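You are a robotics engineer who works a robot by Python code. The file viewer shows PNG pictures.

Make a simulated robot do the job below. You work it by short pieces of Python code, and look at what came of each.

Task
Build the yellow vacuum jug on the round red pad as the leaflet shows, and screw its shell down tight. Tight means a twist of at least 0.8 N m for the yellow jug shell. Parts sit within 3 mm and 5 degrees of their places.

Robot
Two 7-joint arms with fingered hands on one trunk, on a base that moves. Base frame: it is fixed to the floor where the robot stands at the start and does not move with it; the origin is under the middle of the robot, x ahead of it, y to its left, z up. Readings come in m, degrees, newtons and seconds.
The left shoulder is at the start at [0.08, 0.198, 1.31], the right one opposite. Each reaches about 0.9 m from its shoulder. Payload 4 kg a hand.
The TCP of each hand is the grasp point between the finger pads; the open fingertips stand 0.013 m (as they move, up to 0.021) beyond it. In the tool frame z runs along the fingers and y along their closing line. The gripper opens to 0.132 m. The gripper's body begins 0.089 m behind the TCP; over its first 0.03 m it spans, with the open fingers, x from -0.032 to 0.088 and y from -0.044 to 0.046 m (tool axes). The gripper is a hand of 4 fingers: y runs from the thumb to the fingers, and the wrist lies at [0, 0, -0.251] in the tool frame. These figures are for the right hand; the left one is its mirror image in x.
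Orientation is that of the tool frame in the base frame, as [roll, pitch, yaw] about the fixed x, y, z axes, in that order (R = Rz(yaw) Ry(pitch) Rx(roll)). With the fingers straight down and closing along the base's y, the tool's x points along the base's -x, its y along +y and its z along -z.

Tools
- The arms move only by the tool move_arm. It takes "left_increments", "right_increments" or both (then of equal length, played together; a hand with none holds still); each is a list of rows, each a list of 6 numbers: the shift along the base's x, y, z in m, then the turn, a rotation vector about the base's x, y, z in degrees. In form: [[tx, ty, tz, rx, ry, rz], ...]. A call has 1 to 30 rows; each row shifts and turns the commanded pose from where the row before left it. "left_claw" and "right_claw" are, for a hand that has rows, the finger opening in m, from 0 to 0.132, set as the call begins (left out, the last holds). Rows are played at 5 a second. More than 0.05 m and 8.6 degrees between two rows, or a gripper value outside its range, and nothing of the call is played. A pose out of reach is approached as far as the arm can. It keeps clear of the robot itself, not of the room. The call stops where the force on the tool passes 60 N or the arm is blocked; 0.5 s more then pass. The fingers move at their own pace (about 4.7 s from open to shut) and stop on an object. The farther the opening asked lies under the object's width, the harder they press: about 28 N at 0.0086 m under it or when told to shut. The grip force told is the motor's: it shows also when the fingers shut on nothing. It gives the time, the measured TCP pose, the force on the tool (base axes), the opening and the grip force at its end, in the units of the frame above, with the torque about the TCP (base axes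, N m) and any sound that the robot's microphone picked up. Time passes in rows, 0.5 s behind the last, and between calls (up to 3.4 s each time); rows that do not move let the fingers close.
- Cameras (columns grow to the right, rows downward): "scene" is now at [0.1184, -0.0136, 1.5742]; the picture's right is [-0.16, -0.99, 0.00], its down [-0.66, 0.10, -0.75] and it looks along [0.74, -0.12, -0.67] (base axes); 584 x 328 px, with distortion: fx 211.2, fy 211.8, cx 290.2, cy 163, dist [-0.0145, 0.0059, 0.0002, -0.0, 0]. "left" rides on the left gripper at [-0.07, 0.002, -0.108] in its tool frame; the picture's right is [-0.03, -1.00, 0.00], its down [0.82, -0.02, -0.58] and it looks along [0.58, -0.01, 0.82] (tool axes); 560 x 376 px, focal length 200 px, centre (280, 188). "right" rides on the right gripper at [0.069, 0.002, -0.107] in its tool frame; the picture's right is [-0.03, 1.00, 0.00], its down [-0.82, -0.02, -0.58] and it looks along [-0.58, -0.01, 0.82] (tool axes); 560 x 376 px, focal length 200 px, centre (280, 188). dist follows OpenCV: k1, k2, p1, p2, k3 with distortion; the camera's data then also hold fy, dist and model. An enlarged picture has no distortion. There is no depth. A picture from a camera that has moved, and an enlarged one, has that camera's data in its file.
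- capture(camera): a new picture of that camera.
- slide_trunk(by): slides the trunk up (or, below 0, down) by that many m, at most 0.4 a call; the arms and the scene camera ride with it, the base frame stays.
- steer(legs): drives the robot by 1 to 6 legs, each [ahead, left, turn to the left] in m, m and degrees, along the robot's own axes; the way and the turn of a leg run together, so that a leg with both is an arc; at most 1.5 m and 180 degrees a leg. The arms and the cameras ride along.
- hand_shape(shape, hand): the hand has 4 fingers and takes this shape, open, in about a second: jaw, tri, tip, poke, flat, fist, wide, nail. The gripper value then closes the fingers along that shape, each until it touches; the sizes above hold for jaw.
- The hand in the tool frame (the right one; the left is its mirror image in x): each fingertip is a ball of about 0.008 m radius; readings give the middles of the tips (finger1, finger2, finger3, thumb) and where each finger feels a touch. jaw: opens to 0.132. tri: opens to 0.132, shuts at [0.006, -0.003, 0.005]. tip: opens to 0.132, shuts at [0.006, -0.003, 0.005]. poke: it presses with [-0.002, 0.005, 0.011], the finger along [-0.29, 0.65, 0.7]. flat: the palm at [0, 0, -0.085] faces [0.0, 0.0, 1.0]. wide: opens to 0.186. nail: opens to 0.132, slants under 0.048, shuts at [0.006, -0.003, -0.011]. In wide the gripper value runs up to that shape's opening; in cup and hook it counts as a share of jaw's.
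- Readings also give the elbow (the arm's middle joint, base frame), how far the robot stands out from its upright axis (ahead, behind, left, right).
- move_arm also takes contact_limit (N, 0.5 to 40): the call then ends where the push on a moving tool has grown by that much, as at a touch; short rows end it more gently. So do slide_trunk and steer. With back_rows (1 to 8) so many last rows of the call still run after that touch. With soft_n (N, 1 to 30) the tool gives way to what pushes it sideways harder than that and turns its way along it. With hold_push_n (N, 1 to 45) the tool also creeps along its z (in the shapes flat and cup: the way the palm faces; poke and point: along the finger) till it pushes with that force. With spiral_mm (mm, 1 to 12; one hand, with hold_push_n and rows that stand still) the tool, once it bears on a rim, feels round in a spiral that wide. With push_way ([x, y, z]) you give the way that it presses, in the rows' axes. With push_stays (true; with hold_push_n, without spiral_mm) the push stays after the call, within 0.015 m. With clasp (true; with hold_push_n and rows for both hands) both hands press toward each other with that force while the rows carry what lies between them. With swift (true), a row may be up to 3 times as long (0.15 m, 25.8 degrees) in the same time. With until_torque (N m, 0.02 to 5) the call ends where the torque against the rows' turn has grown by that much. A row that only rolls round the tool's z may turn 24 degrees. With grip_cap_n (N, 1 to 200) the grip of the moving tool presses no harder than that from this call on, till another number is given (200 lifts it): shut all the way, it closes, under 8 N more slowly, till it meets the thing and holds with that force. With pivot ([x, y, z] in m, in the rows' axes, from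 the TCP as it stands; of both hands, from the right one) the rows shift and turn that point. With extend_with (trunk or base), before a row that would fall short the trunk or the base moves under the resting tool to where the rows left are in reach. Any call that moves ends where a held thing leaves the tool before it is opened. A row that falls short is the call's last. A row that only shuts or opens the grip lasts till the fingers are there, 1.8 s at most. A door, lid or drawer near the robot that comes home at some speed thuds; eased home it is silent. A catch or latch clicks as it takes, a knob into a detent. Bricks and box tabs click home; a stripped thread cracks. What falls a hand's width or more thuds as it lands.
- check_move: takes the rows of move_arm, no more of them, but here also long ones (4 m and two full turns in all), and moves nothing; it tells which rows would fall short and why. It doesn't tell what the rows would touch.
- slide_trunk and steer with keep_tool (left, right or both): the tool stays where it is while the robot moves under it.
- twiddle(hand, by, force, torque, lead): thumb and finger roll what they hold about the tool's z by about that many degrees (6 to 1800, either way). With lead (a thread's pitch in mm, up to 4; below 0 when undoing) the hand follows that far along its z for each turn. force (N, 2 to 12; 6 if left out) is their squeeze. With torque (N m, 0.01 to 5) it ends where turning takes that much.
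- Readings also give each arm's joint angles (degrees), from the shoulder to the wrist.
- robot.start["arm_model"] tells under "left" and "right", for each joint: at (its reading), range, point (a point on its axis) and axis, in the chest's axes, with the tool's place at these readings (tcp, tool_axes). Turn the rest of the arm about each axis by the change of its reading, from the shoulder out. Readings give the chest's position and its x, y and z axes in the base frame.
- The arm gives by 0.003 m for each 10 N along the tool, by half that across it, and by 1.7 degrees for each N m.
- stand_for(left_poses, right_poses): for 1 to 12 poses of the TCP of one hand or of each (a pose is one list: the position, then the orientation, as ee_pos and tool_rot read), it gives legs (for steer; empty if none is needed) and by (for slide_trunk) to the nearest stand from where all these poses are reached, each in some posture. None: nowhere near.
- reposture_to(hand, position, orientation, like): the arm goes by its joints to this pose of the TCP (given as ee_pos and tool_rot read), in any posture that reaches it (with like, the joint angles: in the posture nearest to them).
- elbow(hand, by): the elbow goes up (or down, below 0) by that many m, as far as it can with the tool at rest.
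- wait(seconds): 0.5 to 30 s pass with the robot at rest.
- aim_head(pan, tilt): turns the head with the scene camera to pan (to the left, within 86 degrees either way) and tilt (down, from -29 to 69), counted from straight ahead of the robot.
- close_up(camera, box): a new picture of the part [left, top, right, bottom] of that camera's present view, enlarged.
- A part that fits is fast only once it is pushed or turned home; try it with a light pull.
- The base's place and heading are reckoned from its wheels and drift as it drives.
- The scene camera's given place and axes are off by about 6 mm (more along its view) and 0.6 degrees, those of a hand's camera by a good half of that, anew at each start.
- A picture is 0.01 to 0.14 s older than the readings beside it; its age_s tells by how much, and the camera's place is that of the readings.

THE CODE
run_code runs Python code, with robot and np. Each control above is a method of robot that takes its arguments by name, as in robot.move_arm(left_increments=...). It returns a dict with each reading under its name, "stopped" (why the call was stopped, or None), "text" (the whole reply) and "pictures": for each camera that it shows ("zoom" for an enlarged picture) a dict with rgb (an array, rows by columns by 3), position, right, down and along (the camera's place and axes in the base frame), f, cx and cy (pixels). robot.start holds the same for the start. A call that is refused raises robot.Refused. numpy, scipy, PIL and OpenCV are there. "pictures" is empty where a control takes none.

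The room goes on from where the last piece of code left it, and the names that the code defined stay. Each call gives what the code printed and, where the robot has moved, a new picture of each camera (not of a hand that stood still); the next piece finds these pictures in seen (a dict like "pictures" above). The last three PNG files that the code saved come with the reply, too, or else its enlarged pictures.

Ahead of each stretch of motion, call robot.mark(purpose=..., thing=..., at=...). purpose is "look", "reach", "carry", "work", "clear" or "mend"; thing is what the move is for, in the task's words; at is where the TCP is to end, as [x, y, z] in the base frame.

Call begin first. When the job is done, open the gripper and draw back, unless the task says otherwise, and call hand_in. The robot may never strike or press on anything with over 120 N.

Request:
begin()

```text
The code runs in /workdir/runs/start0.
clock: 0.0
left_ee_pos: [0.3596, 0.1489, 0.9407]
left_tool_rot: [180.0, 0.0, -180.0]
left_force: [0.0, 0.2, -0.4]
left_wrist_torque: [0.0, 0.0, 0.01]
left_gripper_width: 0.132
left_finger_force: 0.0
left_shape: jaw
left_fingertips: [[-0.018, 0.0738, 0.0055], [0.0181, 0.0738, 0.0049], [0.0184, -0.0739, 0.0043], [-0.0178, -0.0735, 0.0053]]
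left_joint angles: [-9.8, -53.4, 88.5, 80.6, 113.2, 155.8, -146.9]
left_elbow: [0.068, 0.1982, 1.0927]
right_ee_pos: [0.3653, -0.1362, 0.9059]
right_tool_rot: [-180.0, 0.0, 180.0]
right_force: [-0.2, -0.5, -0.8]
right_wrist_torque: [0.0, -0.03, -0.01]
right_gripper_width: 0.1319
right_finger_force: 0.1
right_shape: jaw
right_fingertips: [[0.0182, 0.0741, 0.0051], [-0.0179, 0.0746, 0.0049], [-0.0172, -0.0747, 0.0051], [0.0189, -0.0742, 0.0044]]
right_joint angles: [-12.2, -38.9, 66.1, 90.9, 105.9, 163.9, 28.1]
right_elbow: [0.0827, -0.1966, 1.0465]
trunk travel left (down, up): [-0.719, 0.121]
robot x, y, heading: [-0.0033, -0.0014, -0.4]
stands out: [0.453, 0.275, 0.282, 0.284]
chest position: [0.0009, -0.0005, 1.3093]
chest axes: [[1.0, 0.0, -0.0009], [0.0, 1.0, 0.0], [0.0009, 0.0, 1.0]]
head pan, tilt: [-8.9, 41.8]
at 0 s; pictures: scene, right, left
```

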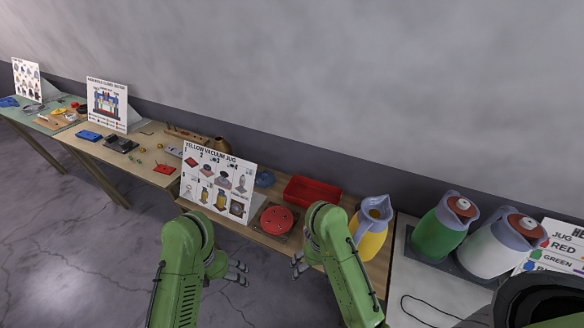

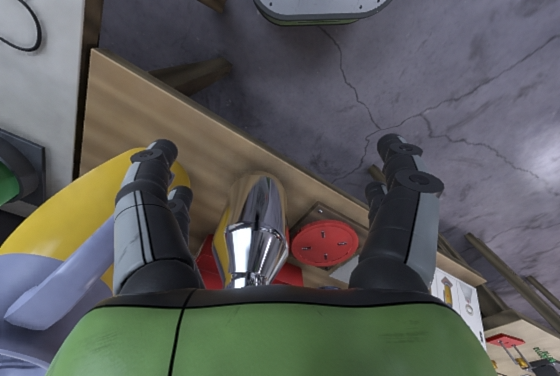

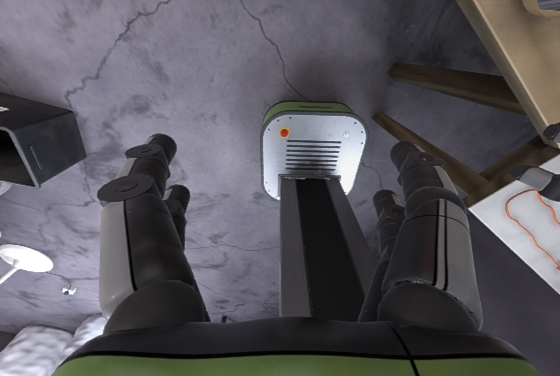

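```python
from PIL import Image
import os
def save(p,name,scale=1):
    im=Image.fromarray(p['rgb'])
    if scale!=1: im=im.resize((int(im.width*scale),int(im.height*scale)),Image.LANCZOS)
    im.save(name)
print(robot.start.keys())
r=robot.close_up(camera='scene',box=[170,130,270,230])
p=r['pictures']['zoom'];print(p['rgb'].shape,{k:v for k,v in p.items() if k!='rgb'})
save(p,'a.png')
r=robot.close_up(camera='scene',box=[240,150,410,280])
save(r['pictures']['zoom'],'b.png')
print(robot.start['arm_model'])
```

```text
dict_keys(['stopped', 'text', 'clock', 'left_ee_pos', 'left_tool_rot', 'left_force', 'left_wrist_torque', 'left_gripper_width', 'left_finger_force', 'left_shape', 'left_fingertips', 'left_joint angles', 'left_elbow', 'right_ee_pos', 'right_tool_rot', 'right_force', 'right_wrist_torque', 'right_gripper_width', 'right_finger_force', 'right_shape', 'right_fingertips', 'right_joint angles', 'right_elbow', 'trunk travel left (down, up)', 'robot x, y, heading', 'stands out', 'chest position', 'chest axes', 'head pan, tilt', 'pictures', 'arm_model'])
(327, 584, 3) {'position': array([ 0.1184, -0.0136,  1.5742]), 'right': array([-1.554e-01, -9.878e-01,  2.000e-04]), 'down': array([-0.6586,  0.1035, -0.7453]), 'along': array([ 0.7362, -0.116 , -0.6667]), 'f': 690.2, 'cx': 522.4, 'cy': 107.9, 'age_s': 0.04}
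{'left': {'at': [-9.83, -53.42, 88.49, 80.65, 113.23, 155.76, -146.95], 'range': [[-107.0, 107.0], [-66.0, 124.0], [-26.0, 95.0], [2.0, 147.0], [-164.0, 164.0], [-164.0, 164.0], [-172.0, 172.0]], 'point': [[0.0787, 0.1975, 0.1003], [0.0788, 0.1975, 0.0002], [-0.054, 0.2205, -0.1], [0.0703, 0.199, -0.2166], [0.1723, 0.1813, -0.2066], [0.3565, 0.1494, -0.1165], [0.3565, 0.1494, -0.1865]], 'axis': [[-0.0009, 0.0, 1.0], [-0.1707, -0.9853, -0.0002], [-0.1707, -0.9853, -0.0002], [-0.1707, -0.9853, -0.0002], [-0.8874, 0.1538, -0.4346], [-0.7263, 0.4724, 0.4993], [-0.0012, -0.0001, 1.0]], 'slides': [False, False, False, False, False, False, False], 'tcp': [0.3568, 0.1495, -0.3678], 'tool_axes': [[-1.0, 0.0002, -0.0012], [0.0002, 1.0, 0.0001], [0.0012, 0.0001, -1.0]]}, 'right': {'at': [-12.21, -38.92, 66.09, 90.93, 105.86, 163.86, 28.07], 'range': [[-107.0, 107.0], [-66.0, 124.0], [-26.0, 95.0], [2.0, 147.0], [-164.0, 164.0], [-164.0, 164.0], [-172.0, 172.0]], 'point': [[0.0787, -0.1976, 0.1003], [0.0788, -0.1976, 0.0002], [-0.0242, -0.2199, -0.1306], [0.0823, -0.1969, -0.2634], [0.183, -0.1751, -0.2491], [0.3618, -0.1364, -0.1512], [0.3619, -0.1363, -0.2212]], 'axis': [[0.0009, 0.0, -1.0], [0.2115, -0.9774, 0.0002], [0.2115, -0.9774, 0.0002], [0.2115, -0.9774, 0.0002], [0.8617, 0.1865, 0.4719], [0.7651, 0.4076, -0.4984], [0.0018, 0.0008, -1.0]], 'slides': [False, False, False, False, False, False, False], 'tcp': [0.3623, -0.1361, -0.4026], 'tool_axes': [[-1.0, 0.0004, -0.0018], [0.0004, 1.0, 0.0008], [0.0018, 0.0008, -1.0]]}}
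at 0 s; pictures: a.png, b.png
```

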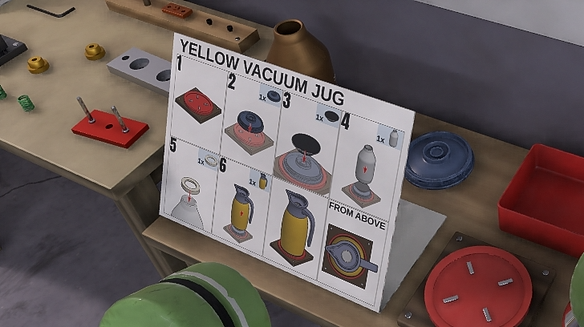

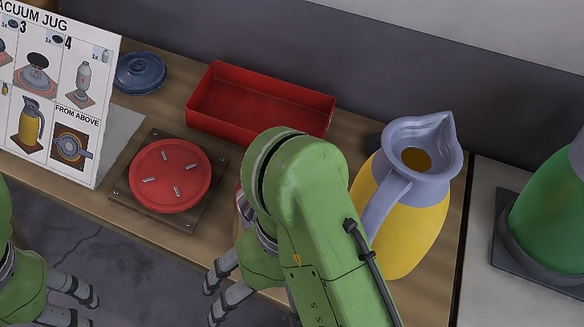

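```python
def zoom(cam,box,name,scale=1):
    r=robot.close_up(camera=cam,box=list(box))
    p=r['pictures']['zoom']; save(p,name,scale); return p
zoom('scene',[180,143,222,177],'a.png',2)
zoom('scene',[212,153,258,197],'b.png',2)
zoom('scene',[178,175,220,210],'c.png',2)
```

```text
at 0 s; pictures: a.png, b.png, c.png
```

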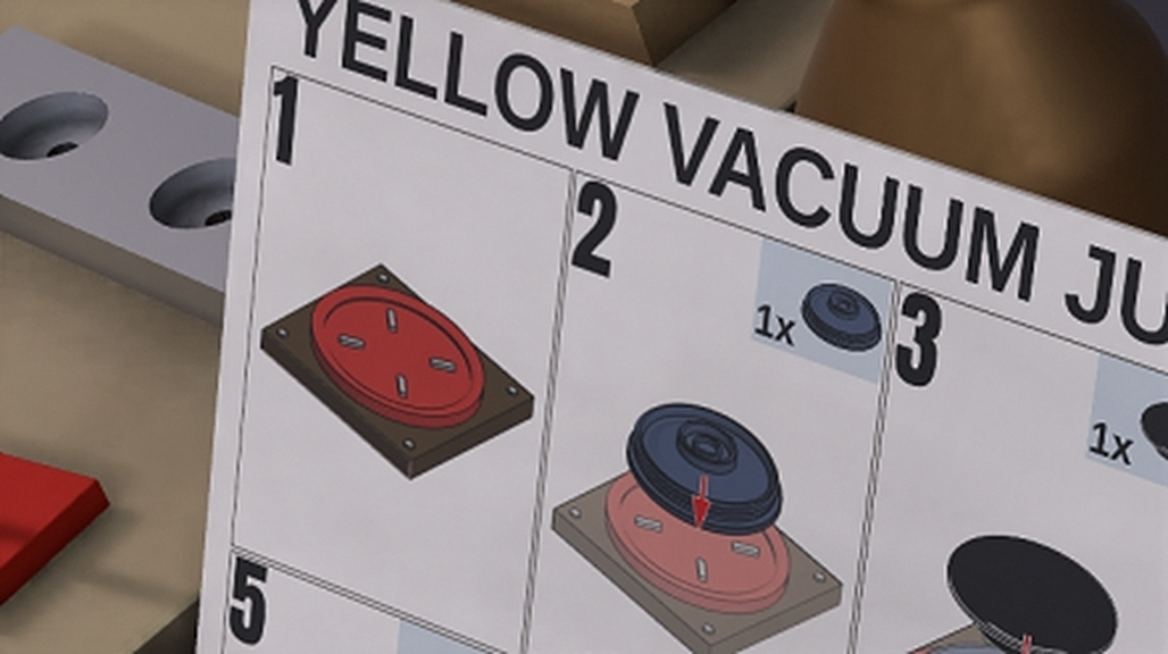

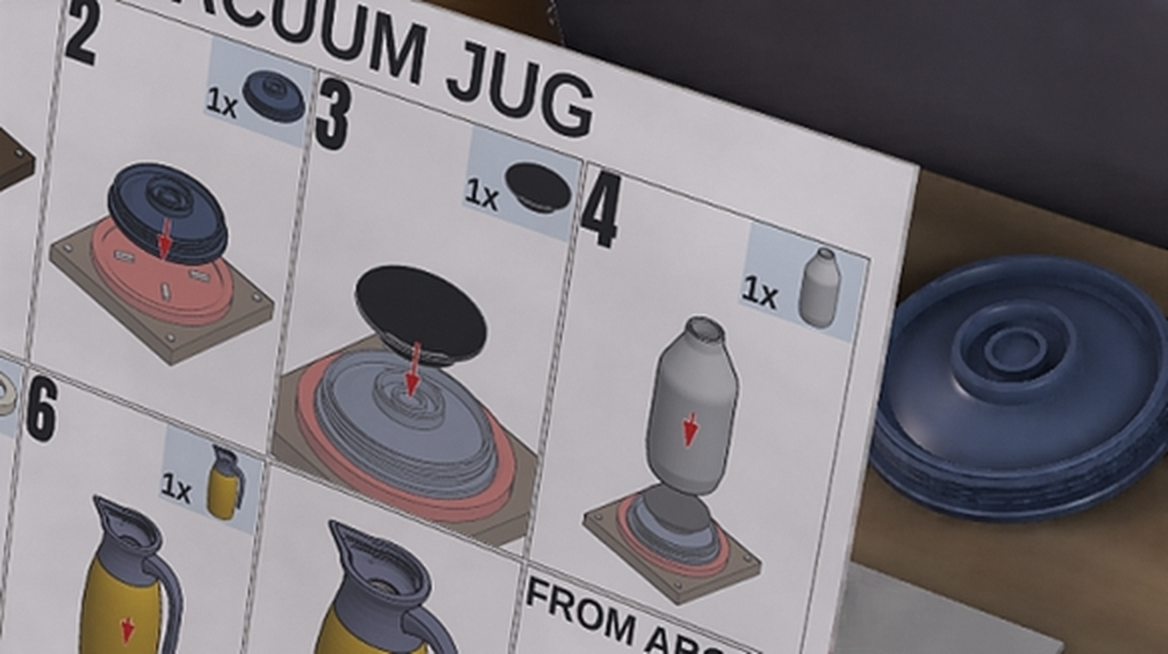

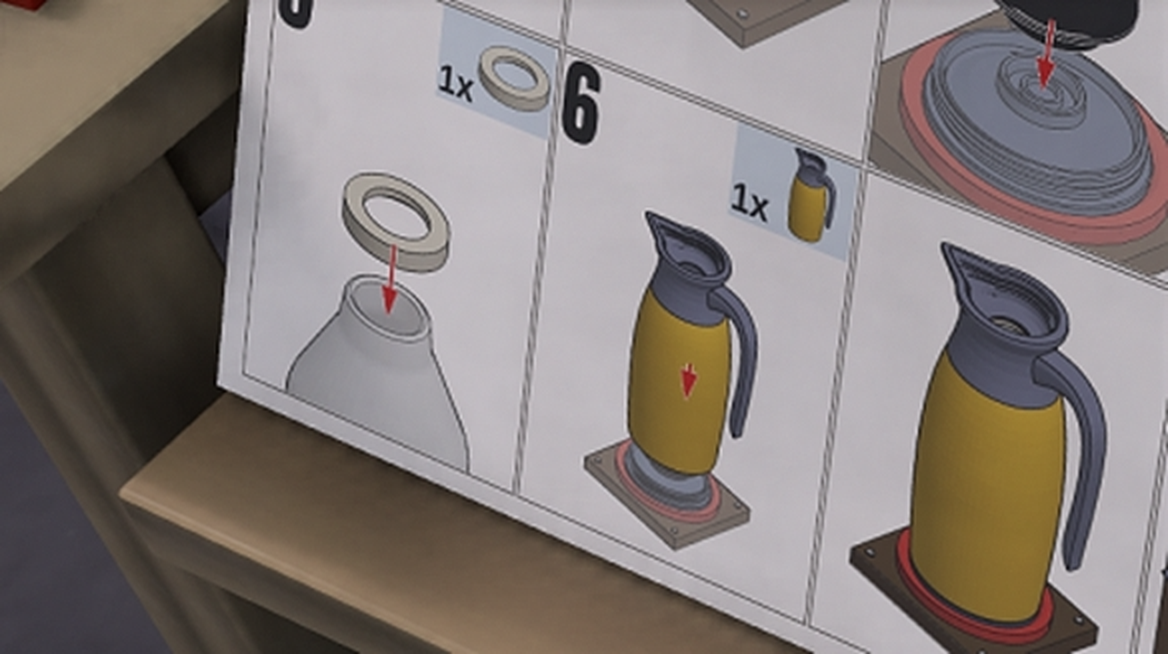

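```python
zoom('scene',[212,185,258,228],'a.png',2)
zoom('scene',[250,195,310,245],'b.png',2)
zoom('right',[150,140,400,310],'c.png',2)
```

```text
at 0 s; pictures: a.png, b.png, c.png
```

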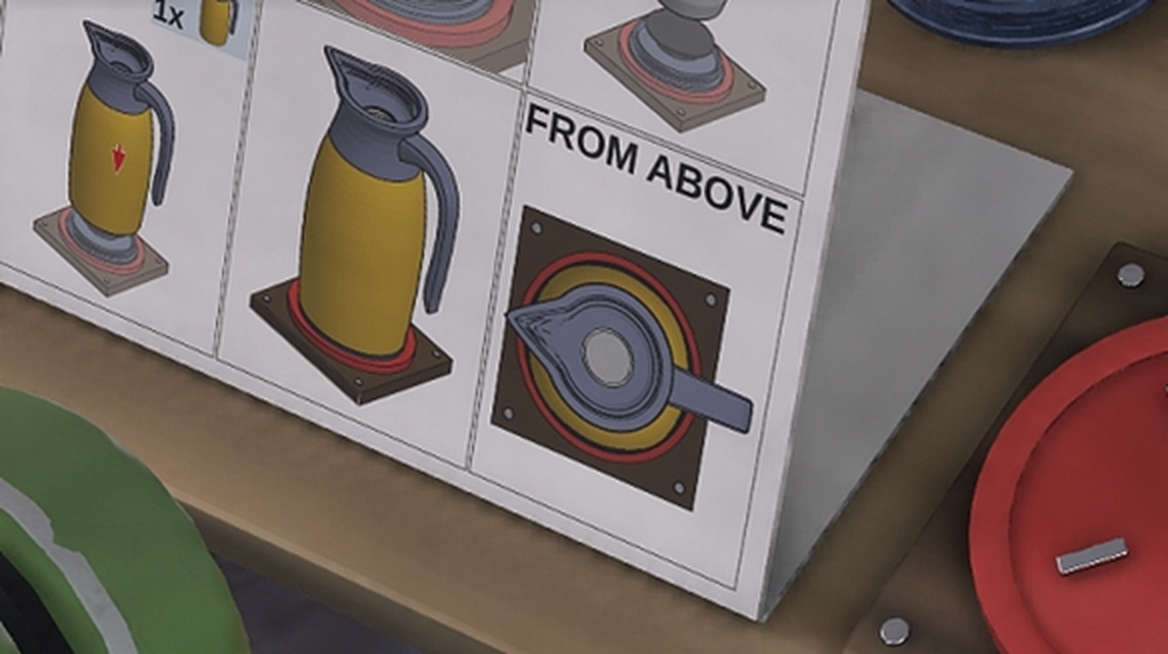

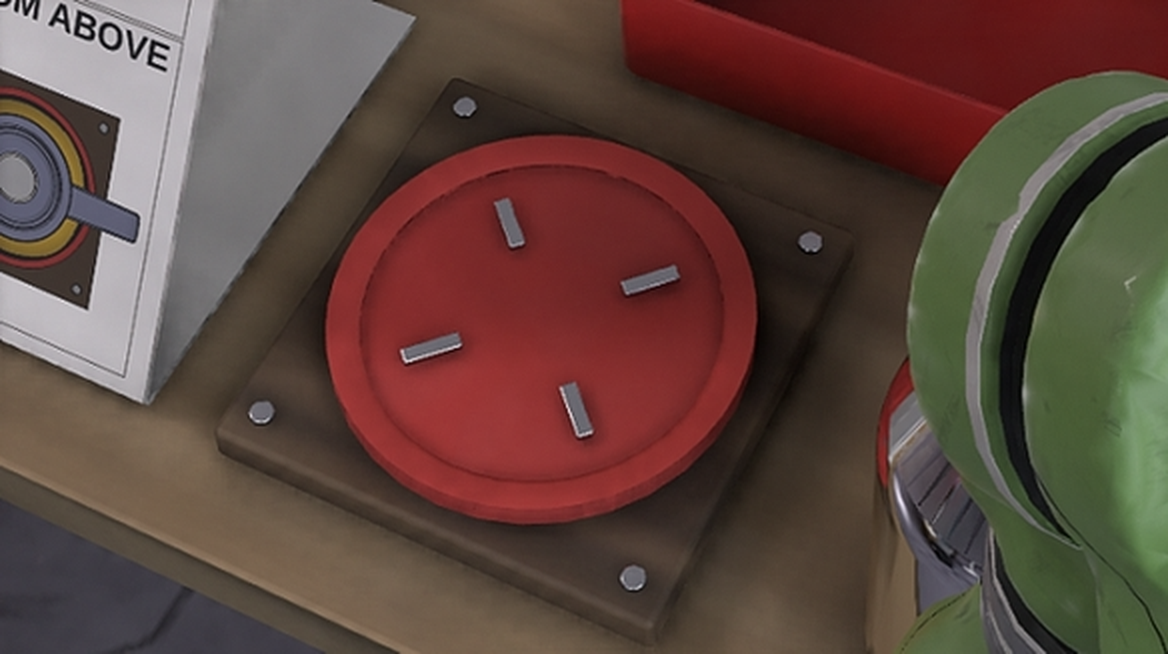

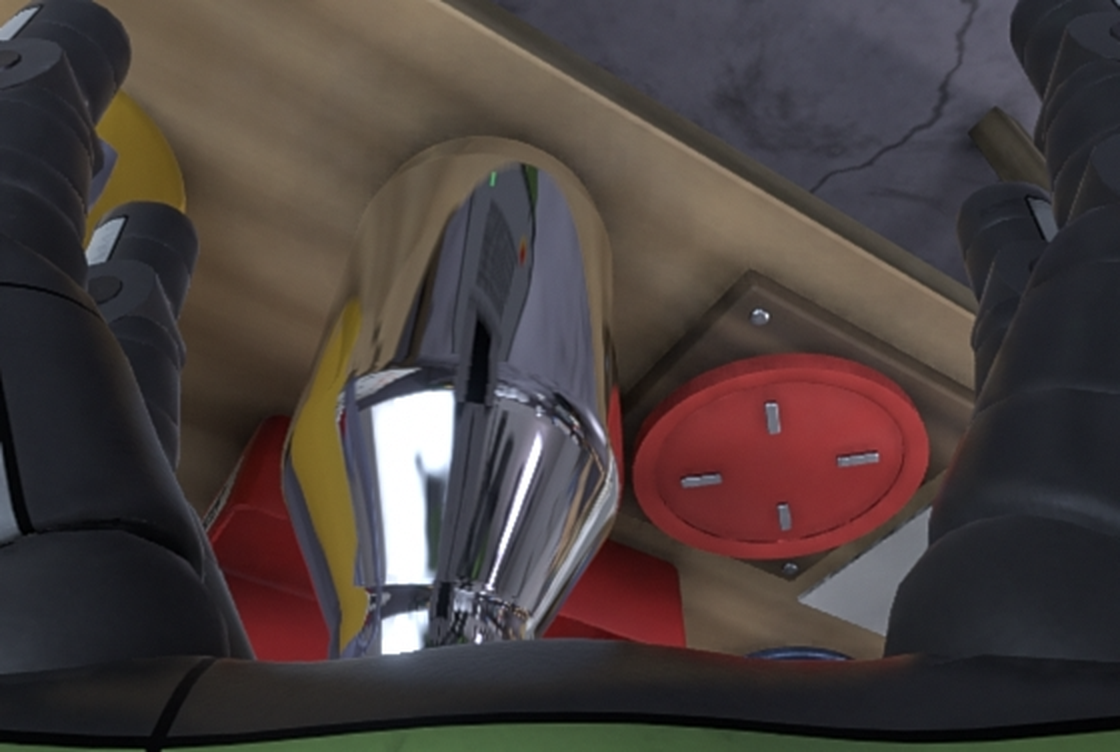

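```python
zoom('scene',[335,180,405,240],'a.png',2)
zoom('scene',[275,165,350,225],'b.png',2)
r=robot.capture(camera='right'); save(r['pictures']['right'],'c.png',2)
print({k:v for k,v in r['pictures']['right'].items() if k!='rgb'})
print({k:v for k,v in robot.start['pictures']['scene'].items() if k!='rgb'})
print({k:v for k,v in robot.start['pictures']['left'].items() if k!='rgb'})
```

```text
{'position': array([ 0.2955, -0.1346,  1.0118]), 'right': array([2.610e-02, 9.997e-01, 3.000e-04]), 'down': array([ 0.8161, -0.0215,  0.5774]), 'along': array([ 0.5773, -0.0149, -0.8164]), 'f': 199.7, 'cx': 280.0, 'cy': 188.0, 'age_s': 0.018}
{'position': array([ 0.1184, -0.0136,  1.5742]), 'right': array([-1.554e-01, -9.878e-01,  2.000e-04]), 'down': array([-0.6586,  0.1035, -0.7453]), 'along': array([ 0.7362, -0.116 , -0.6667]), 'f': 211.2, 'cx': 290.2, 'cy': 163.0, 'fy': 211.8, 'dist': array([-0.0145,  0.0059,  0.0002, -0.    ,  0.    ]), 'model': 'radial', 'age_s': 0.04}
{'position': array([0.4293, 0.1522, 1.0485]), 'right': array([ 0.0233, -0.9997, -0.0036]), 'down': array([-0.8159, -0.021 ,  0.5778]), 'along': array([-0.5777, -0.0105, -0.8161]), 'f': 199.7, 'cx': 280.0, 'cy': 188.0, 'age_s': 0.04}
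at 0 s; pictures: a.png, b.png, c.png
```

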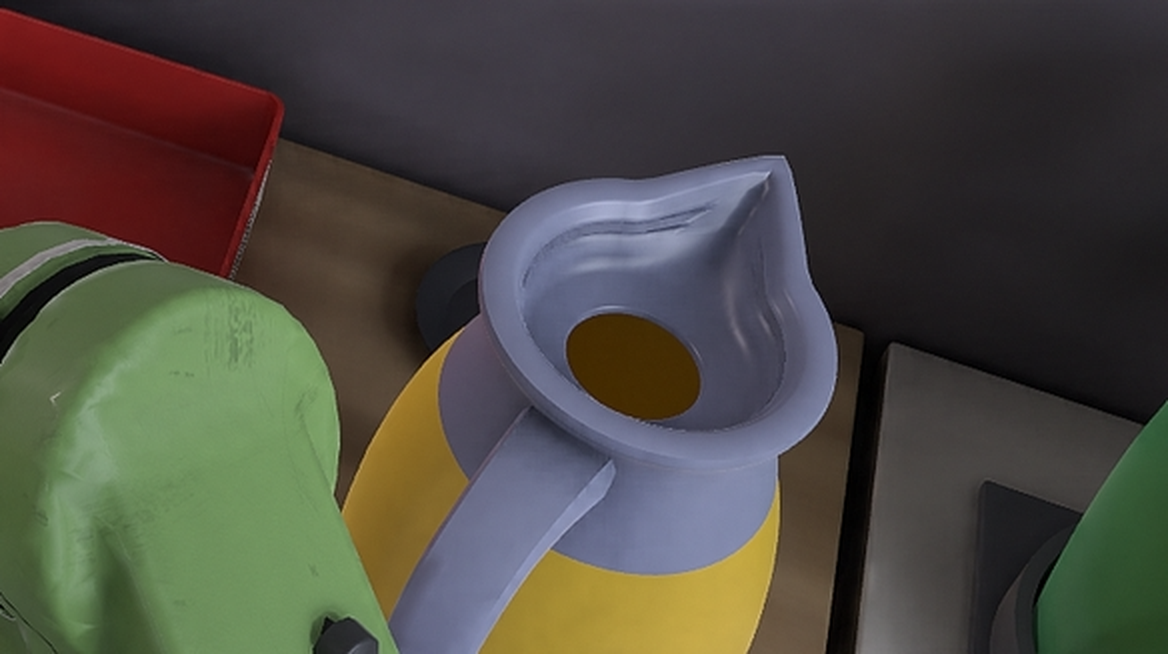

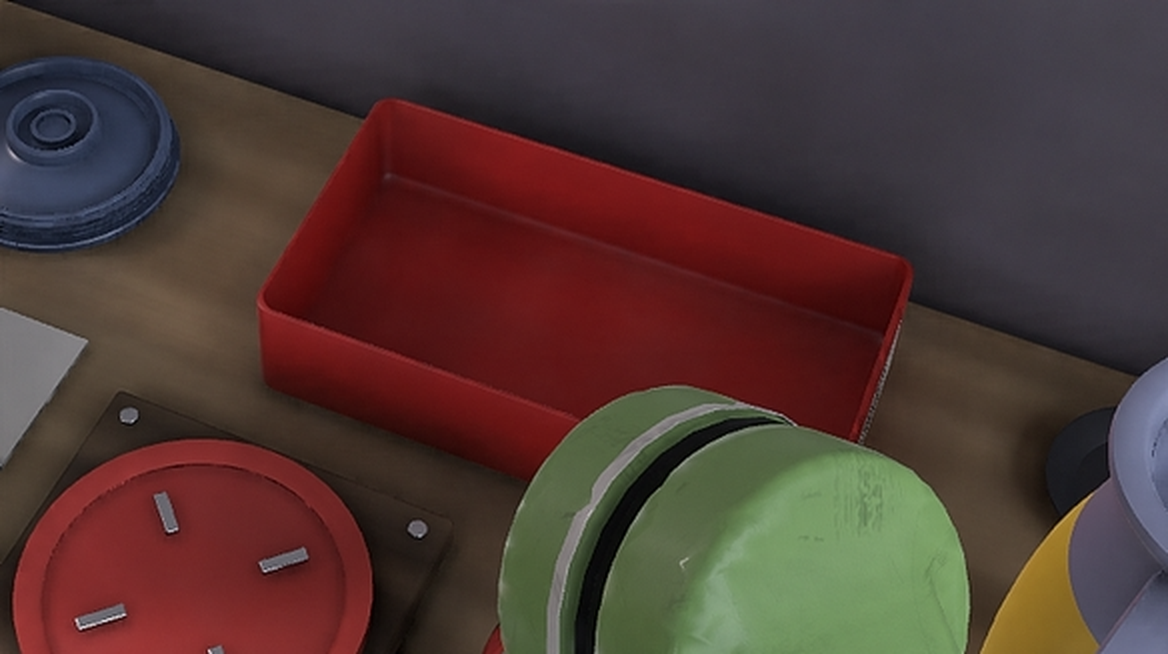

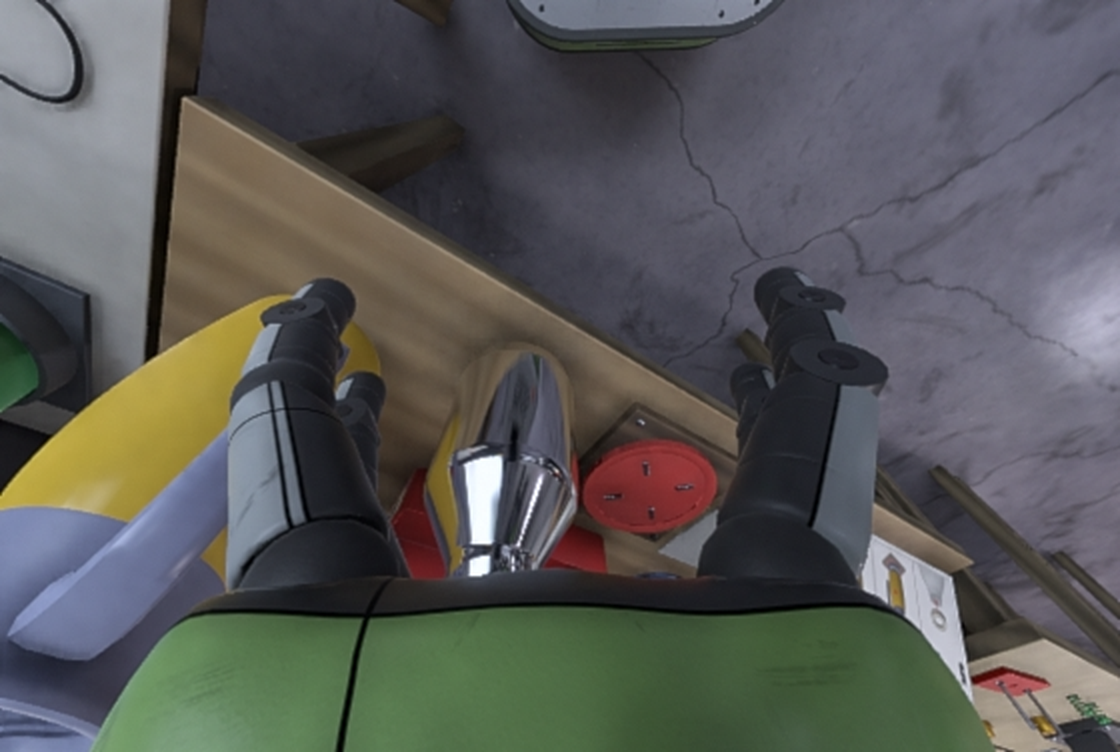

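```python
import cv2
from scipy.spatial.transform import Rotation as Rot
from scipy.optimize import least_squares
np.set_printoptions(precision=4,suppress=True,linewidth=160)
def ray(p,u,v):
    fy=p.get('fy',p['f'])
    if 'dist' in p:
        K=np.array([[p['f'],0,p['cx']],[0,fy,p['cy']],[0,0,1]])
        x,y=cv2.undistortPoints(np.array([[[u,v]]],float),K,np.array(p['dist'],float))[0,0]
    else: x,y=(u-p['cx'])/p['f'],(v-p['cy'])/fy
    d=np.array(p['along'])+x*np.array(p['right'])+y*np.array(p['down'])
    return np.array(p['position']),d/np.linalg.norm(d)
def proj(p,X):
    X=np.atleast_2d(X)-np.array(p['position'])
    x=X@p['right']/(X@p['along']); y=X@p['down']/(X@p['along'])
    if 'dist' in p:
        k1,k2,p1,p2,k3=p['dist']; r2=x*x+y*y; s=1+k1*r2+k2*r2**2+k3*r2**3
        x,y=x*s+2*p1*x*y+p2*(r2+2*x*x),y*s+p1*(r2+2*y*y)+2*p2*x*y
    return np.stack([p['cx']+p['f']*x,p['cy']+p.get('fy',p['f'])*y],1)
def onz(p,u,v,z,s=1):
    o,d=ray(p,u/s,v/s); return o+d*(z-o[2])/d[2]
def tri(obs):
    A=np.zeros((3,3));b=np.zeros(3);rs=[]
    for p,u,v in obs:
        o,d=ray(p,u,v);M=np.eye(3)-np.outer(d,d);A+=M;b+=M@o;rs.append((o,M))
    X=np.linalg.solve(A,b);return X,[round(float(np.linalg.norm(M@(X-o))),4) for o,M in rs]
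Zs=zoom('scene',[250,195,310,245],'x.png',2)
Zr=zoom('right',[150,140,400,310],'x.png',2)
os.remove('x.png')
for n,a,b in [('screw near right',(633,578),(760,316)),('screw far left',(464,106),(790,568)),('rib near',(576,409),(771,415)),('rib far',(509,223),(784,515)),('rib left',(431,347),(858,459)),('rib right',(650,280),(700,480))]:
    print(n,*tri([(Zs,a[0]/2,a[1]/2),(Zr,b[0]/2,b[1]/2)]))
S0=robot.start['pictures']['scene'];R0=robot.start['pictures']['right']
```

```text
screw near right [ 0.5939 -0.0569  0.6861] [0.0035, 0.0035]
screw far left [ 0.8043 -0.0182  0.6871] [0.0018, 0.0018]
rib near [ 0.66   -0.0454  0.6903] [0.0028, 0.0028]
rib far [ 0.7416 -0.03    0.6933] [0.0021, 0.0021]
rib left [0.6892 0.0038 0.6968] [0.0027, 0.0027]
rib right [ 0.7098 -0.08    0.6917] [0.0015, 0.0015]
at 0 s; pictures: 013_zoom.png, 014_zoom.png
```

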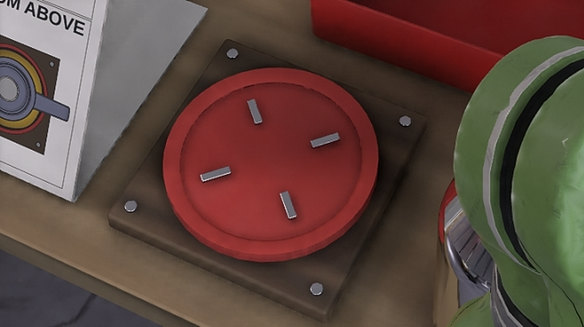

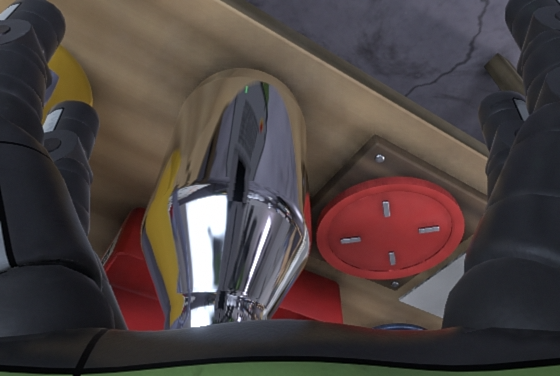

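```python
zt=0.67
for n,(u,v) in {'table near left':(175,201),'near right':(383,322),'far right':(394,210),'base':(264,179),'cushion':(358,209)}.items(): print(n,onz(S0,u,v,zt))
for n,(u,v) in {'table near right':(183,97),'edge':(660,375),'near left':(972,568),'flask near':(515,342),'shell near':(290,295),'shell left':(380,360)}.items(): print(n,onz(R0,u,v,zt,2))
def ortho(p,z,xr,yr,res=0.001):
    xs=np.arange(xr[1],xr[0],-res); ys=np.arange(yr[1],yr[0],-res)
    X,Y=np.meshgrid(xs,ys,indexing='ij'); P=np.stack([X.ravel(),Y.ravel(),np.full(X.size,z)],1)
    uv=proj(p,P).astype(np.float32)
    return cv2.remap(p['rgb'],uv[:,0].reshape(X.shape),uv[:,1].reshape(X.shape),cv2.INTER_CUBIC)
Z=zoom('scene',[160,130,440,328],'b.png',2)
o=ortho(Z,zt,(0.1,1.25),(-0.7,0.6),0.0013)
for x in np.arange(0.2,1.25,0.1):
    r_=int((1.25-x)/0.0013); cv2.line(o,(0,r_),(o.shape[1],r_),(255,255,255),1); cv2.putText(o,'%.1f'%x,(0,r_),0,0.5,(255,255,0))
for y in np.arange(-0.6,0.6,0.1):
    c=int((0.6-y)/0.0013); cv2.line(o,(c,0),(c,o.shape[0]),(255,255,255),1); cv2.putText(o,'%.1f'%y,(c,12),0,0.5,(255,255,0))
Image.fromarray(o).save('a.png')
```

```text
table near left [0.9116 0.4872 0.67  ]
near right [ 0.2429 -0.3627  0.67  ]
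far right [ 0.6754 -0.6437  0.67  ]
base [1.0009 0.0044 0.67  ]
cushion [ 0.7107 -0.4622  0.67  ]
table near right [ 0.2906 -0.3989  0.67  ]
edge [ 0.5387 -0.0362  0.67  ]
near left [0.928  0.5039 0.67  ]
flask near [ 0.4949 -0.1842  0.67  ]
shell near [ 0.4398 -0.3859  0.67  ]
shell left [ 0.5124 -0.3237  0.67  ]
at 0 s; pictures: b.png, a.png
```

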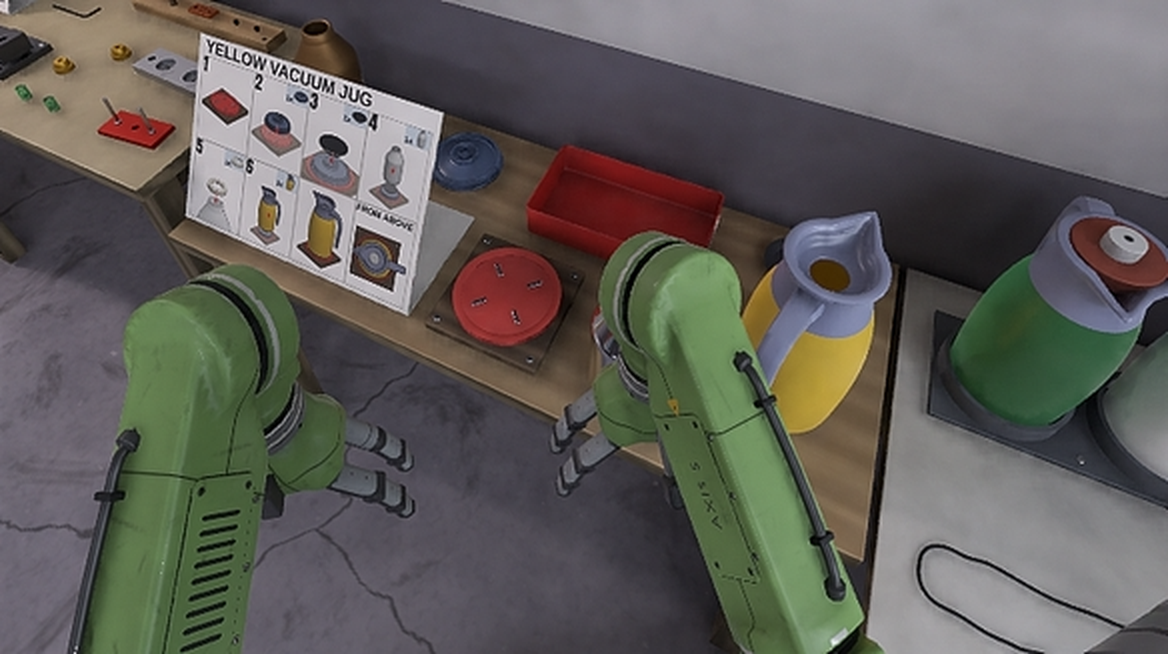

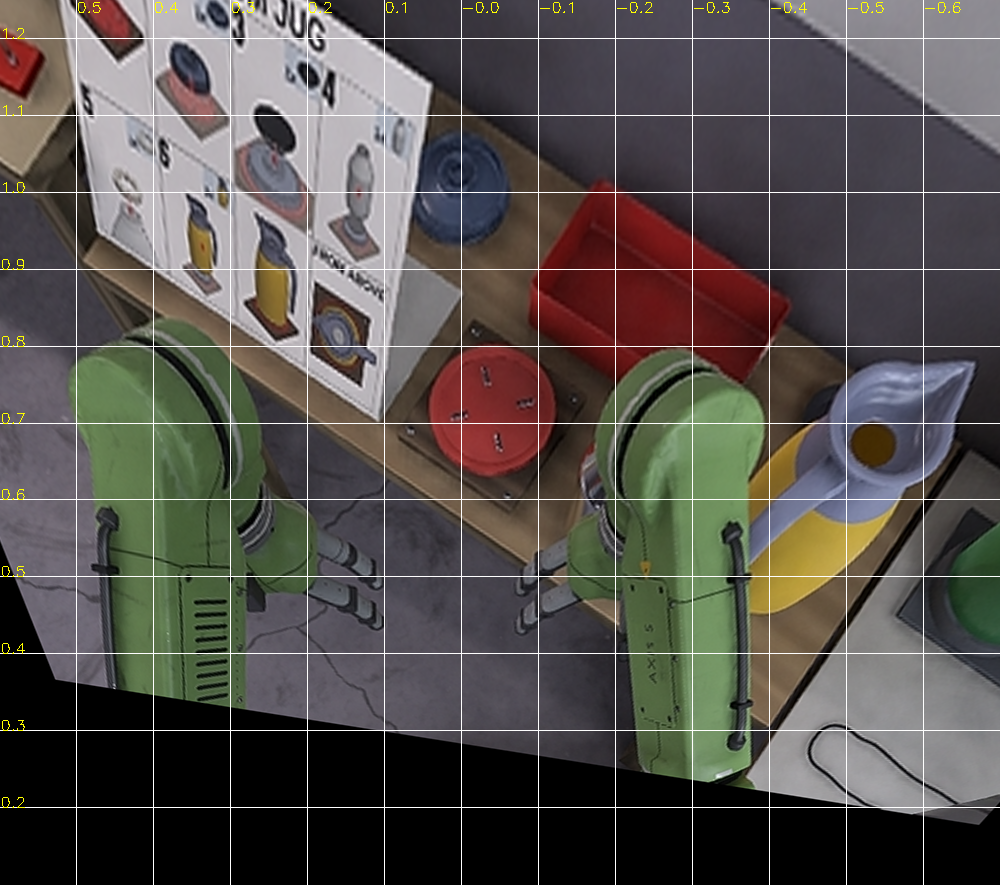

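```python
AM=robot.start['arm_model']
def fk(hand,q,chest=None,pts=False):
    m=AM[hand];R=np.eye(3);t=np.zeros(3);P=[]
    for i in range(7):
        a=np.array(m['axis'][i]);a=a/np.linalg.norm(a);p=np.array(m['point'][i])
        P.append(R@p+t)
        Ri=Rot.from_rotvec(a*np.radians(q[i]-m['at'][i])).as_matrix()
        t=t+R@(p-Ri@p);R=R@Ri
    tcp=R@np.array(m['tcp'])+t; Rt=R@np.array(m['tool_axes']).T
    P.append(tcp);P=np.array(P)
    if chest is not None:
        c,A=chest; tcp=A@tcp+c;Rt=A@Rt;P=P@A.T+c
    return (tcp,Rt,P) if pts else (tcp,Rt)
for h in ['left','right']:
    for q in ([0,0,0,2,0,0,0],[0,0,0,90,0,0,0],[0,90,0,2,0,0,0]):
        t,R_,P=fk(h,q,pts=True);print(h,q,t,R_[:,2]);print(P.round(3).tolist())
print('base front',onz(R0,620,52,0.2,2),onz(R0,620,52,0.1,2))
Zj=zoom('scene',[335,180,405,240],'a.png',2)
Zk=zoom('right',[0,200,200,376],'b.png',2)
L0=robot.start['pictures']['left']
Zl=zoom('left',[230,0,560,260],'c.png',2)
```

```text
left [0, 0, 0, 2, 0, 0, 0] [ 0.0992  0.1974 -0.893 ] [ 0.0355  0.     -0.9994]
[[0.079, 0.198, 0.1], [0.079, 0.198, 0.0], [0.079, 0.197, -0.168], [0.115, 0.198, -0.336], [0.083, 0.197, -0.434], [0.09, 0.198, -0.642], [0.093, 0.198, -0.712], [0.099, 0.197, -0.893]]
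left [0, 0, 0, 90, 0, 0, 0] [ 0.6716  0.1974 -0.3711] [ 1.     -0.      0.0006]
[[0.079, 0.198, 0.1], [0.079, 0.198, 0.0], [0.079, 0.197, -0.168], [0.115, 0.198, -0.336], [0.213, 0.197, -0.372], [0.42, 0.198, -0.371], [0.49, 0.198, -0.371], [0.672, 0.197, -0.371]]
left [0, 90, 0, 2, 0, 0, 0] [0.972  0.1974 0.0206] [ 0.9994 -0.      0.0355]
[[0.079, 0.198, 0.1], [0.079, 0.198, 0.0], [0.247, 0.197, 0.0], [0.415, 0.197, 0.037], [0.513, 0.197, 0.004], [0.721, 0.198, 0.012], [0.791, 0.197, 0.014], [0.972, 0.197, 0.021]]
right [0, 0, 0, 2, 0, 0, 0] [ 0.0994 -0.1977 -0.8931] [ 0.036  -0.0001 -0.9994]
[[0.079, -0.198, 0.1], [0.079, -0.198, 0.0], [0.079, -0.198, -0.168], [0.115, -0.198, -0.336], [0.083, -0.198, -0.434], [0.09, -0.198, -0.642], [0.093, -0.198, -0.712], [0.099, -0.198, -0.893]]
right [0, 0, 0, 90, 0, 0, 0] [ 0.6718 -0.1977 -0.371 ] [ 1.     -0.0001  0.0011]
[[0.079, -0.198, 0.1], [0.079, -0.198, 0.0], [0.079, -0.198, -0.168], [0.115, -0.198, -0.336], [0.213, -0.198, -0.372], [0.42, -0.198, -0.371], [0.49, -0.198, -0.371], [0.672, -0.198, -0.371]]
right [0, 90, 0, 2, 0, 0, 0] [ 0.9721 -0.1977  0.0208] [ 0.9994 -0.0001  0.036 ]
[[0.079, -0.198, 0.1], [0.079, -0.198, 0.0], [0.247, -0.198, 0.0], [0.415, -0.198, 0.037], [0.513, -0.198, 0.004], [0.721, -0.198, 0.012], [0.791, -0.198, 0.014], [0.972, -0.198, 0.021]]
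base front [ 0.2444 -0.0381  0.2   ] [ 0.2381 -0.0262  0.1   ]
at 0 s; pictures: a.png, b.png, c.png
```

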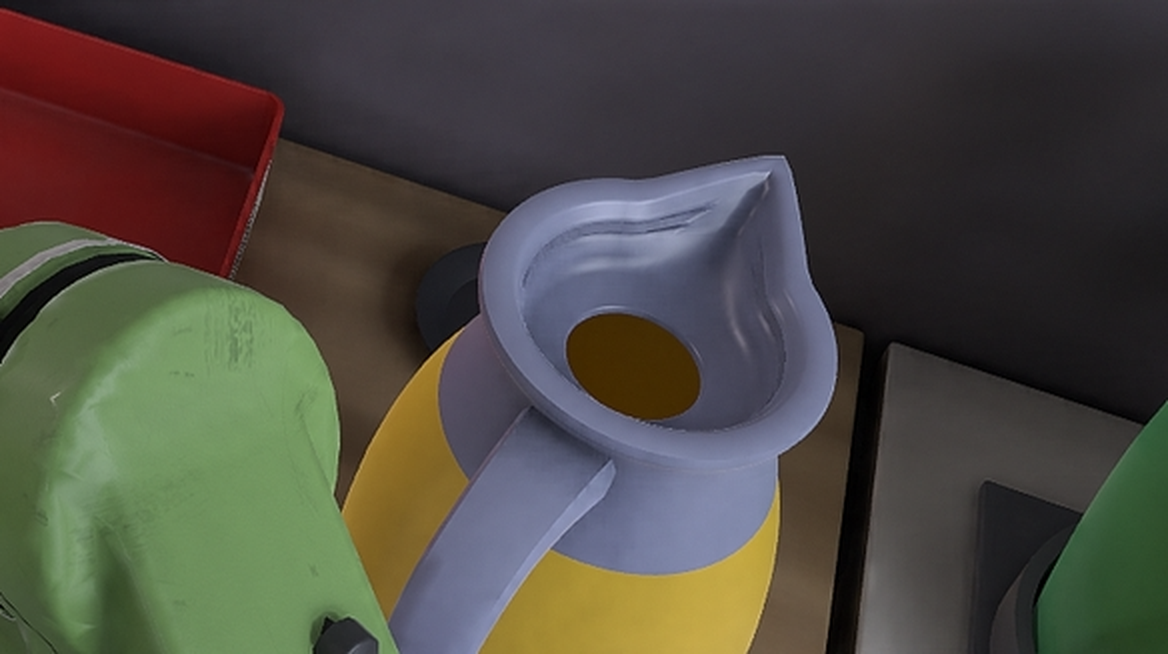

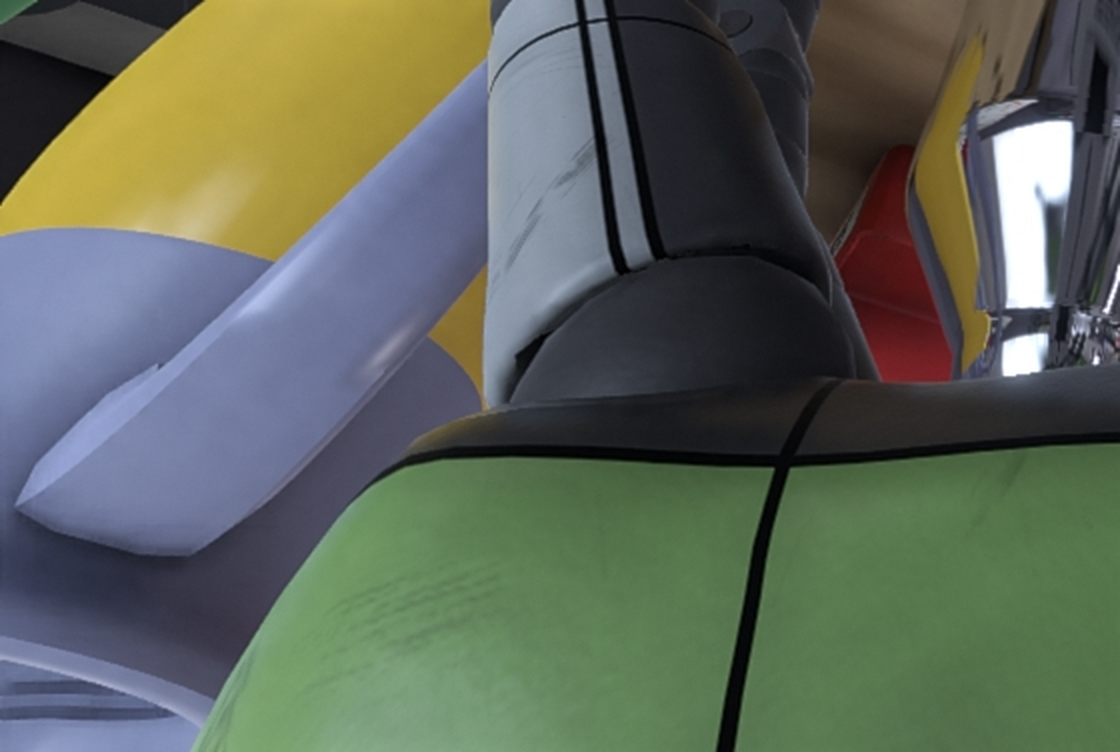

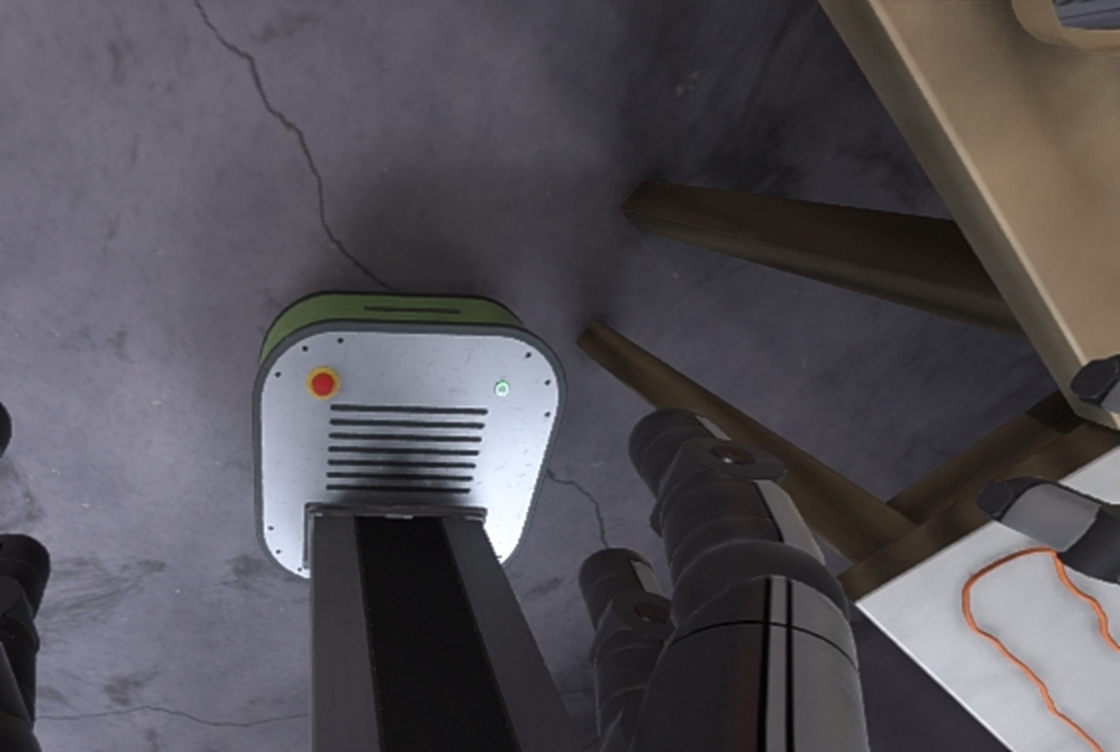

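```python
th=np.radians(-35.3);N=np.array([np.cos(th),np.sin(th),0]);Lf=np.array([-np.sin(th),np.cos(th),0]);TW=np.stack([N,Lf,[0,0,1]],1)
T=lambda X:np.array(X)@TW
W=lambda x:TW@np.array(x,float)
print('leg foot',T(onz(Zl,630,205,0,2)),T(onz(Zl,585,335,0,2)))
print('base corners',onz(Zl,565,390,0.25,2),onz(Zl,255,390,0.25,2),onz(Zl,400,325,0.25,2),'column',onz(Zl,400,512,0.25,2))
X,e=tri([(Zj,611/2,461/2),(Zk,17/2,507/2)]);print('handle root',X,T(X),e)
X,e=tri([(Zj,531/2,408/2),(Zk,192/2,555/2)]);print('handle root',X,T(X),e)
X,e=tri([(R0,183/2,97/2),(Z,862/2,559/2)]);print('corner',X,T(X),e)
for n,(u,v) in {'far right':(900,265),'far':(560,150),'nl':(170,233),'nr':(862,559),'leaf br':(408,315),'leaf bl':(187,217),'leaf back':(474,217)}.items(): print(n,T(onz(Z,u,v,0.67,2)))
for z in (0.9,0.95,1.0): print('leaf top',T(onz(Z,443,112,z,2)),'spout',T(onz(Zj,782,157,z,2)))
def Rdown(yaw,tilt=0,tdir=0):
    # yaw: heading of tool -x ; tilt: fingers lean toward heading tdir
    R=Rot.from_euler('z',yaw,degrees=True).as_matrix()@np.diag([-1.,1,-1])
    ax=np.array([np.sin(np.radians(tdir)),-np.cos(np.radians(tdir)),0])
    return Rot.from_rotvec(ax*np.radians(tilt)).as_matrix()@R
def ik(hand,pos,R,chest,q0=None,tries=1,w=1e-5):
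    lo,hi=np.array(AM[hand]['range']).T;out=[]
    rng=np.random.default_rng(0)
    for k in range(tries):
        s=np.array(q0 if q0 is not None else AM[hand]['at'],float) if k==0 else rng.uniform(lo,hi)
        s=np.clip(s,lo+1.01,hi-1.01)
        def f(q):
            t,Rt=fk(hand,q,chest);return np.r_[t-pos,0.3*Rot.from_matrix(Rt@R.T).as_rotvec(),w*(q-s)]
        r=least_squares(f,s,bounds=(lo+1,hi-1),x_scale=50,max_nfev=60)
        out.append((np.linalg.norm(r.fun[:6]),r.x))
    return out[0] if tries==1 else out
for nb in (0.15,0.25):
  for cz in (1.1,1.2,1.31,1.43):
    ch=(np.array([nb,0.33,cz]),np.eye(3));s=''
    for n,h,p in [('base','left',(0.805,0.576,0.68)),('padL','left',(0.593,0.374,0.70)),('cush','right',(0.857,0.02,0.68)),('pad','right',(0.593,0.374,0.72)),('flask','right',(0.553,0.153,0.88)),('shell','right',(0.633,-0.03,0.96)),('shellhi','right',(0.593,0.374,1.25)),('shellon','right',(0.593,0.374,0.99))]:
        e,q=ik(h,np.array(p),Rdown(0),ch); s+=' %s %.3f'%(n,e)
    print(nb,cz,s)
```

```text
leg foot [ 0.4875 -0.0809  0.    ] [ 0.3184 -0.1869  0.    ]
base corners [ 0.1415 -0.2143  0.25  ] [0.1306 0.2268 0.25  ] [0.225  0.0304 0.25  ] column [-0.0687 -0.0029  0.25  ]
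handle root [ 0.4689 -0.3565  0.9426] [ 0.5887 -0.02    0.9426] [0.0034, 0.0034]
handle root [ 0.4918 -0.3403  0.9421] [0.5981 0.0065 0.9421] [0.0032, 0.0032]
corner [ 0.2961 -0.3843  0.6957] [ 0.4637 -0.1425  0.6957] [0.0066, 0.0066]
far right [ 0.9245 -0.1439  0.67  ]
far [0.9161 0.4412 0.67  ]
nl [0.4633 0.9269 0.67  ]
nr [ 0.4816 -0.1487  0.67  ]
leaf br [0.5109 0.4927 0.67  ]
leaf bl [0.4996 0.9285 0.67  ]
leaf back [0.7115 0.5011 0.67  ]
leaf top [0.7041 0.5291 0.9   ] spout [ 0.7859 -0.0558  0.9   ]
leaf top [0.6596 0.4941 0.95  ] spout [ 0.7353 -0.0474  0.95  ]
leaf top [0.6151 0.4591 1.    ] spout [ 0.6848 -0.039   1.    ]
0.15 1.1  base 0.000 padL 0.000 cush 0.010 pad 0.000 flask 0.088 shell 0.066 shellhi 0.140 shellon 0.079
0.15 1.2  base 0.000 padL 0.000 cush 0.036 pad 0.000 flask 0.016 shell 0.025 shellhi 0.150 shellon 0.039
0.15 1.31  base 0.037 padL 0.000 cush 0.079 pad 0.000 flask 0.000 shell 0.000 shellhi 0.102 shellon 0.000
0.15 1.43  base 0.102 padL 0.000 cush 0.141 pad 0.000 flask 0.000 shell 0.000 shellhi 0.049 shellon 0.000
0.25 1.1  base 0.000 padL 0.000 cush 0.000 pad 0.000 flask 0.096 shell 0.141 shellhi 0.235 shellon 0.158
0.25 1.2  base 0.000 padL 0.000 cush 0.000 pad 0.000 flask 0.027 shell 0.071 shellhi 0.205 shellon 0.089
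0.25 1.31  base 0.000 padL 0.000 cush 0.010 pad 0.000 flask 0.000 shell 0.000 shellhi 0.167 shellon 0.009
0.25 1.43  base 0.040 padL 0.000 cush 0.077 pad 0.000 flask 0.000 shell 0.000 shellhi 0.110 shellon 0.000
at 0 s; pictures: none, as the robot has not moved
```

```python
def reachmap(tilt=0):
    q2,q3,q4=np.meshgrid(np.radians(np.arange(-64,123,2)),np.radians(np.arange(-24,94,2)),np.radians(np.arange(4,146,2)),indexing='ij')
    def rot(a,x,z): return x*np.cos(a)-z*np.sin(a), x*np.sin(a)+z*np.cos(a)
    x1,z1=rot(q2,0,-0.168);x2,z2=rot(q2+q3,0.036,-0.168);x3,z3=rot(q2+q3+q4,-0.036,-0.305)
    a=np.degrees(q2+q3+q4);ok=np.abs(a-tilt)<116
    r=(x1+x2+x3+0.251*np.sin(np.radians(tilt)))[ok];z=(z1+z2+z3-0.251*np.cos(np.radians(tilt)))[ok]
    for rr in np.arange(0.25,0.80,0.025):
        m=np.abs(r-rr)<0.003
        if m.any(): print('%.3f  z %.3f .. %.3f'%(rr,z[m].min(),z[m].max()))
reachmap(0);print();reachmap(25)
```

```text
0.250  z -0.848 .. -0.365
0.275  z -0.837 .. -0.368
0.300  z -0.824 .. -0.373
0.325  z -0.811 .. -0.365
0.350  z -0.796 .. -0.365
0.375  z -0.780 .. -0.352
0.400  z -0.760 .. -0.339
0.425  z -0.740 .. -0.320
0.450  z -0.718 .. -0.293
0.475  z -0.691 .. -0.262
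0.500  z -0.664 .. -0.224
0.525  z -0.631 .. -0.211
0.550  z -0.593 .. -0.193
0.575  z -0.553 .. 0.036
0.600  z -0.498 .. -0.011
0.625  z -0.428 .. -0.075

0.250  z -0.859 .. -0.247
0.275  z -0.852 .. -0.233
0.300  z -0.845 .. -0.228
0.325  z -0.837 .. -0.226
0.350  z -0.827 .. -0.225
0.375  z -0.816 .. -0.221
0.400  z -0.804 .. -0.215
0.425  z -0.792 .. -0.203
0.450  z -0.775 .. -0.188
0.475  z -0.760 .. -0.165
0.500  z -0.742 .. -0.137
0.525  z -0.722 .. -0.085
0.550  z -0.700 .. 0.025
0.575  z -0.676 .. 0.211
0.600  z -0.647 .. 0.188
0.625  z -0.616 .. 0.158
0.650  z -0.579 .. 0.126
0.675  z -0.540 .. 0.083
0.700  z -0.490 .. 0.033
0.725  z -0.422 .. -0.031
0.750  z -0.311 .. -0.141
at 0 s; pictures: none, as the robot has not moved
```

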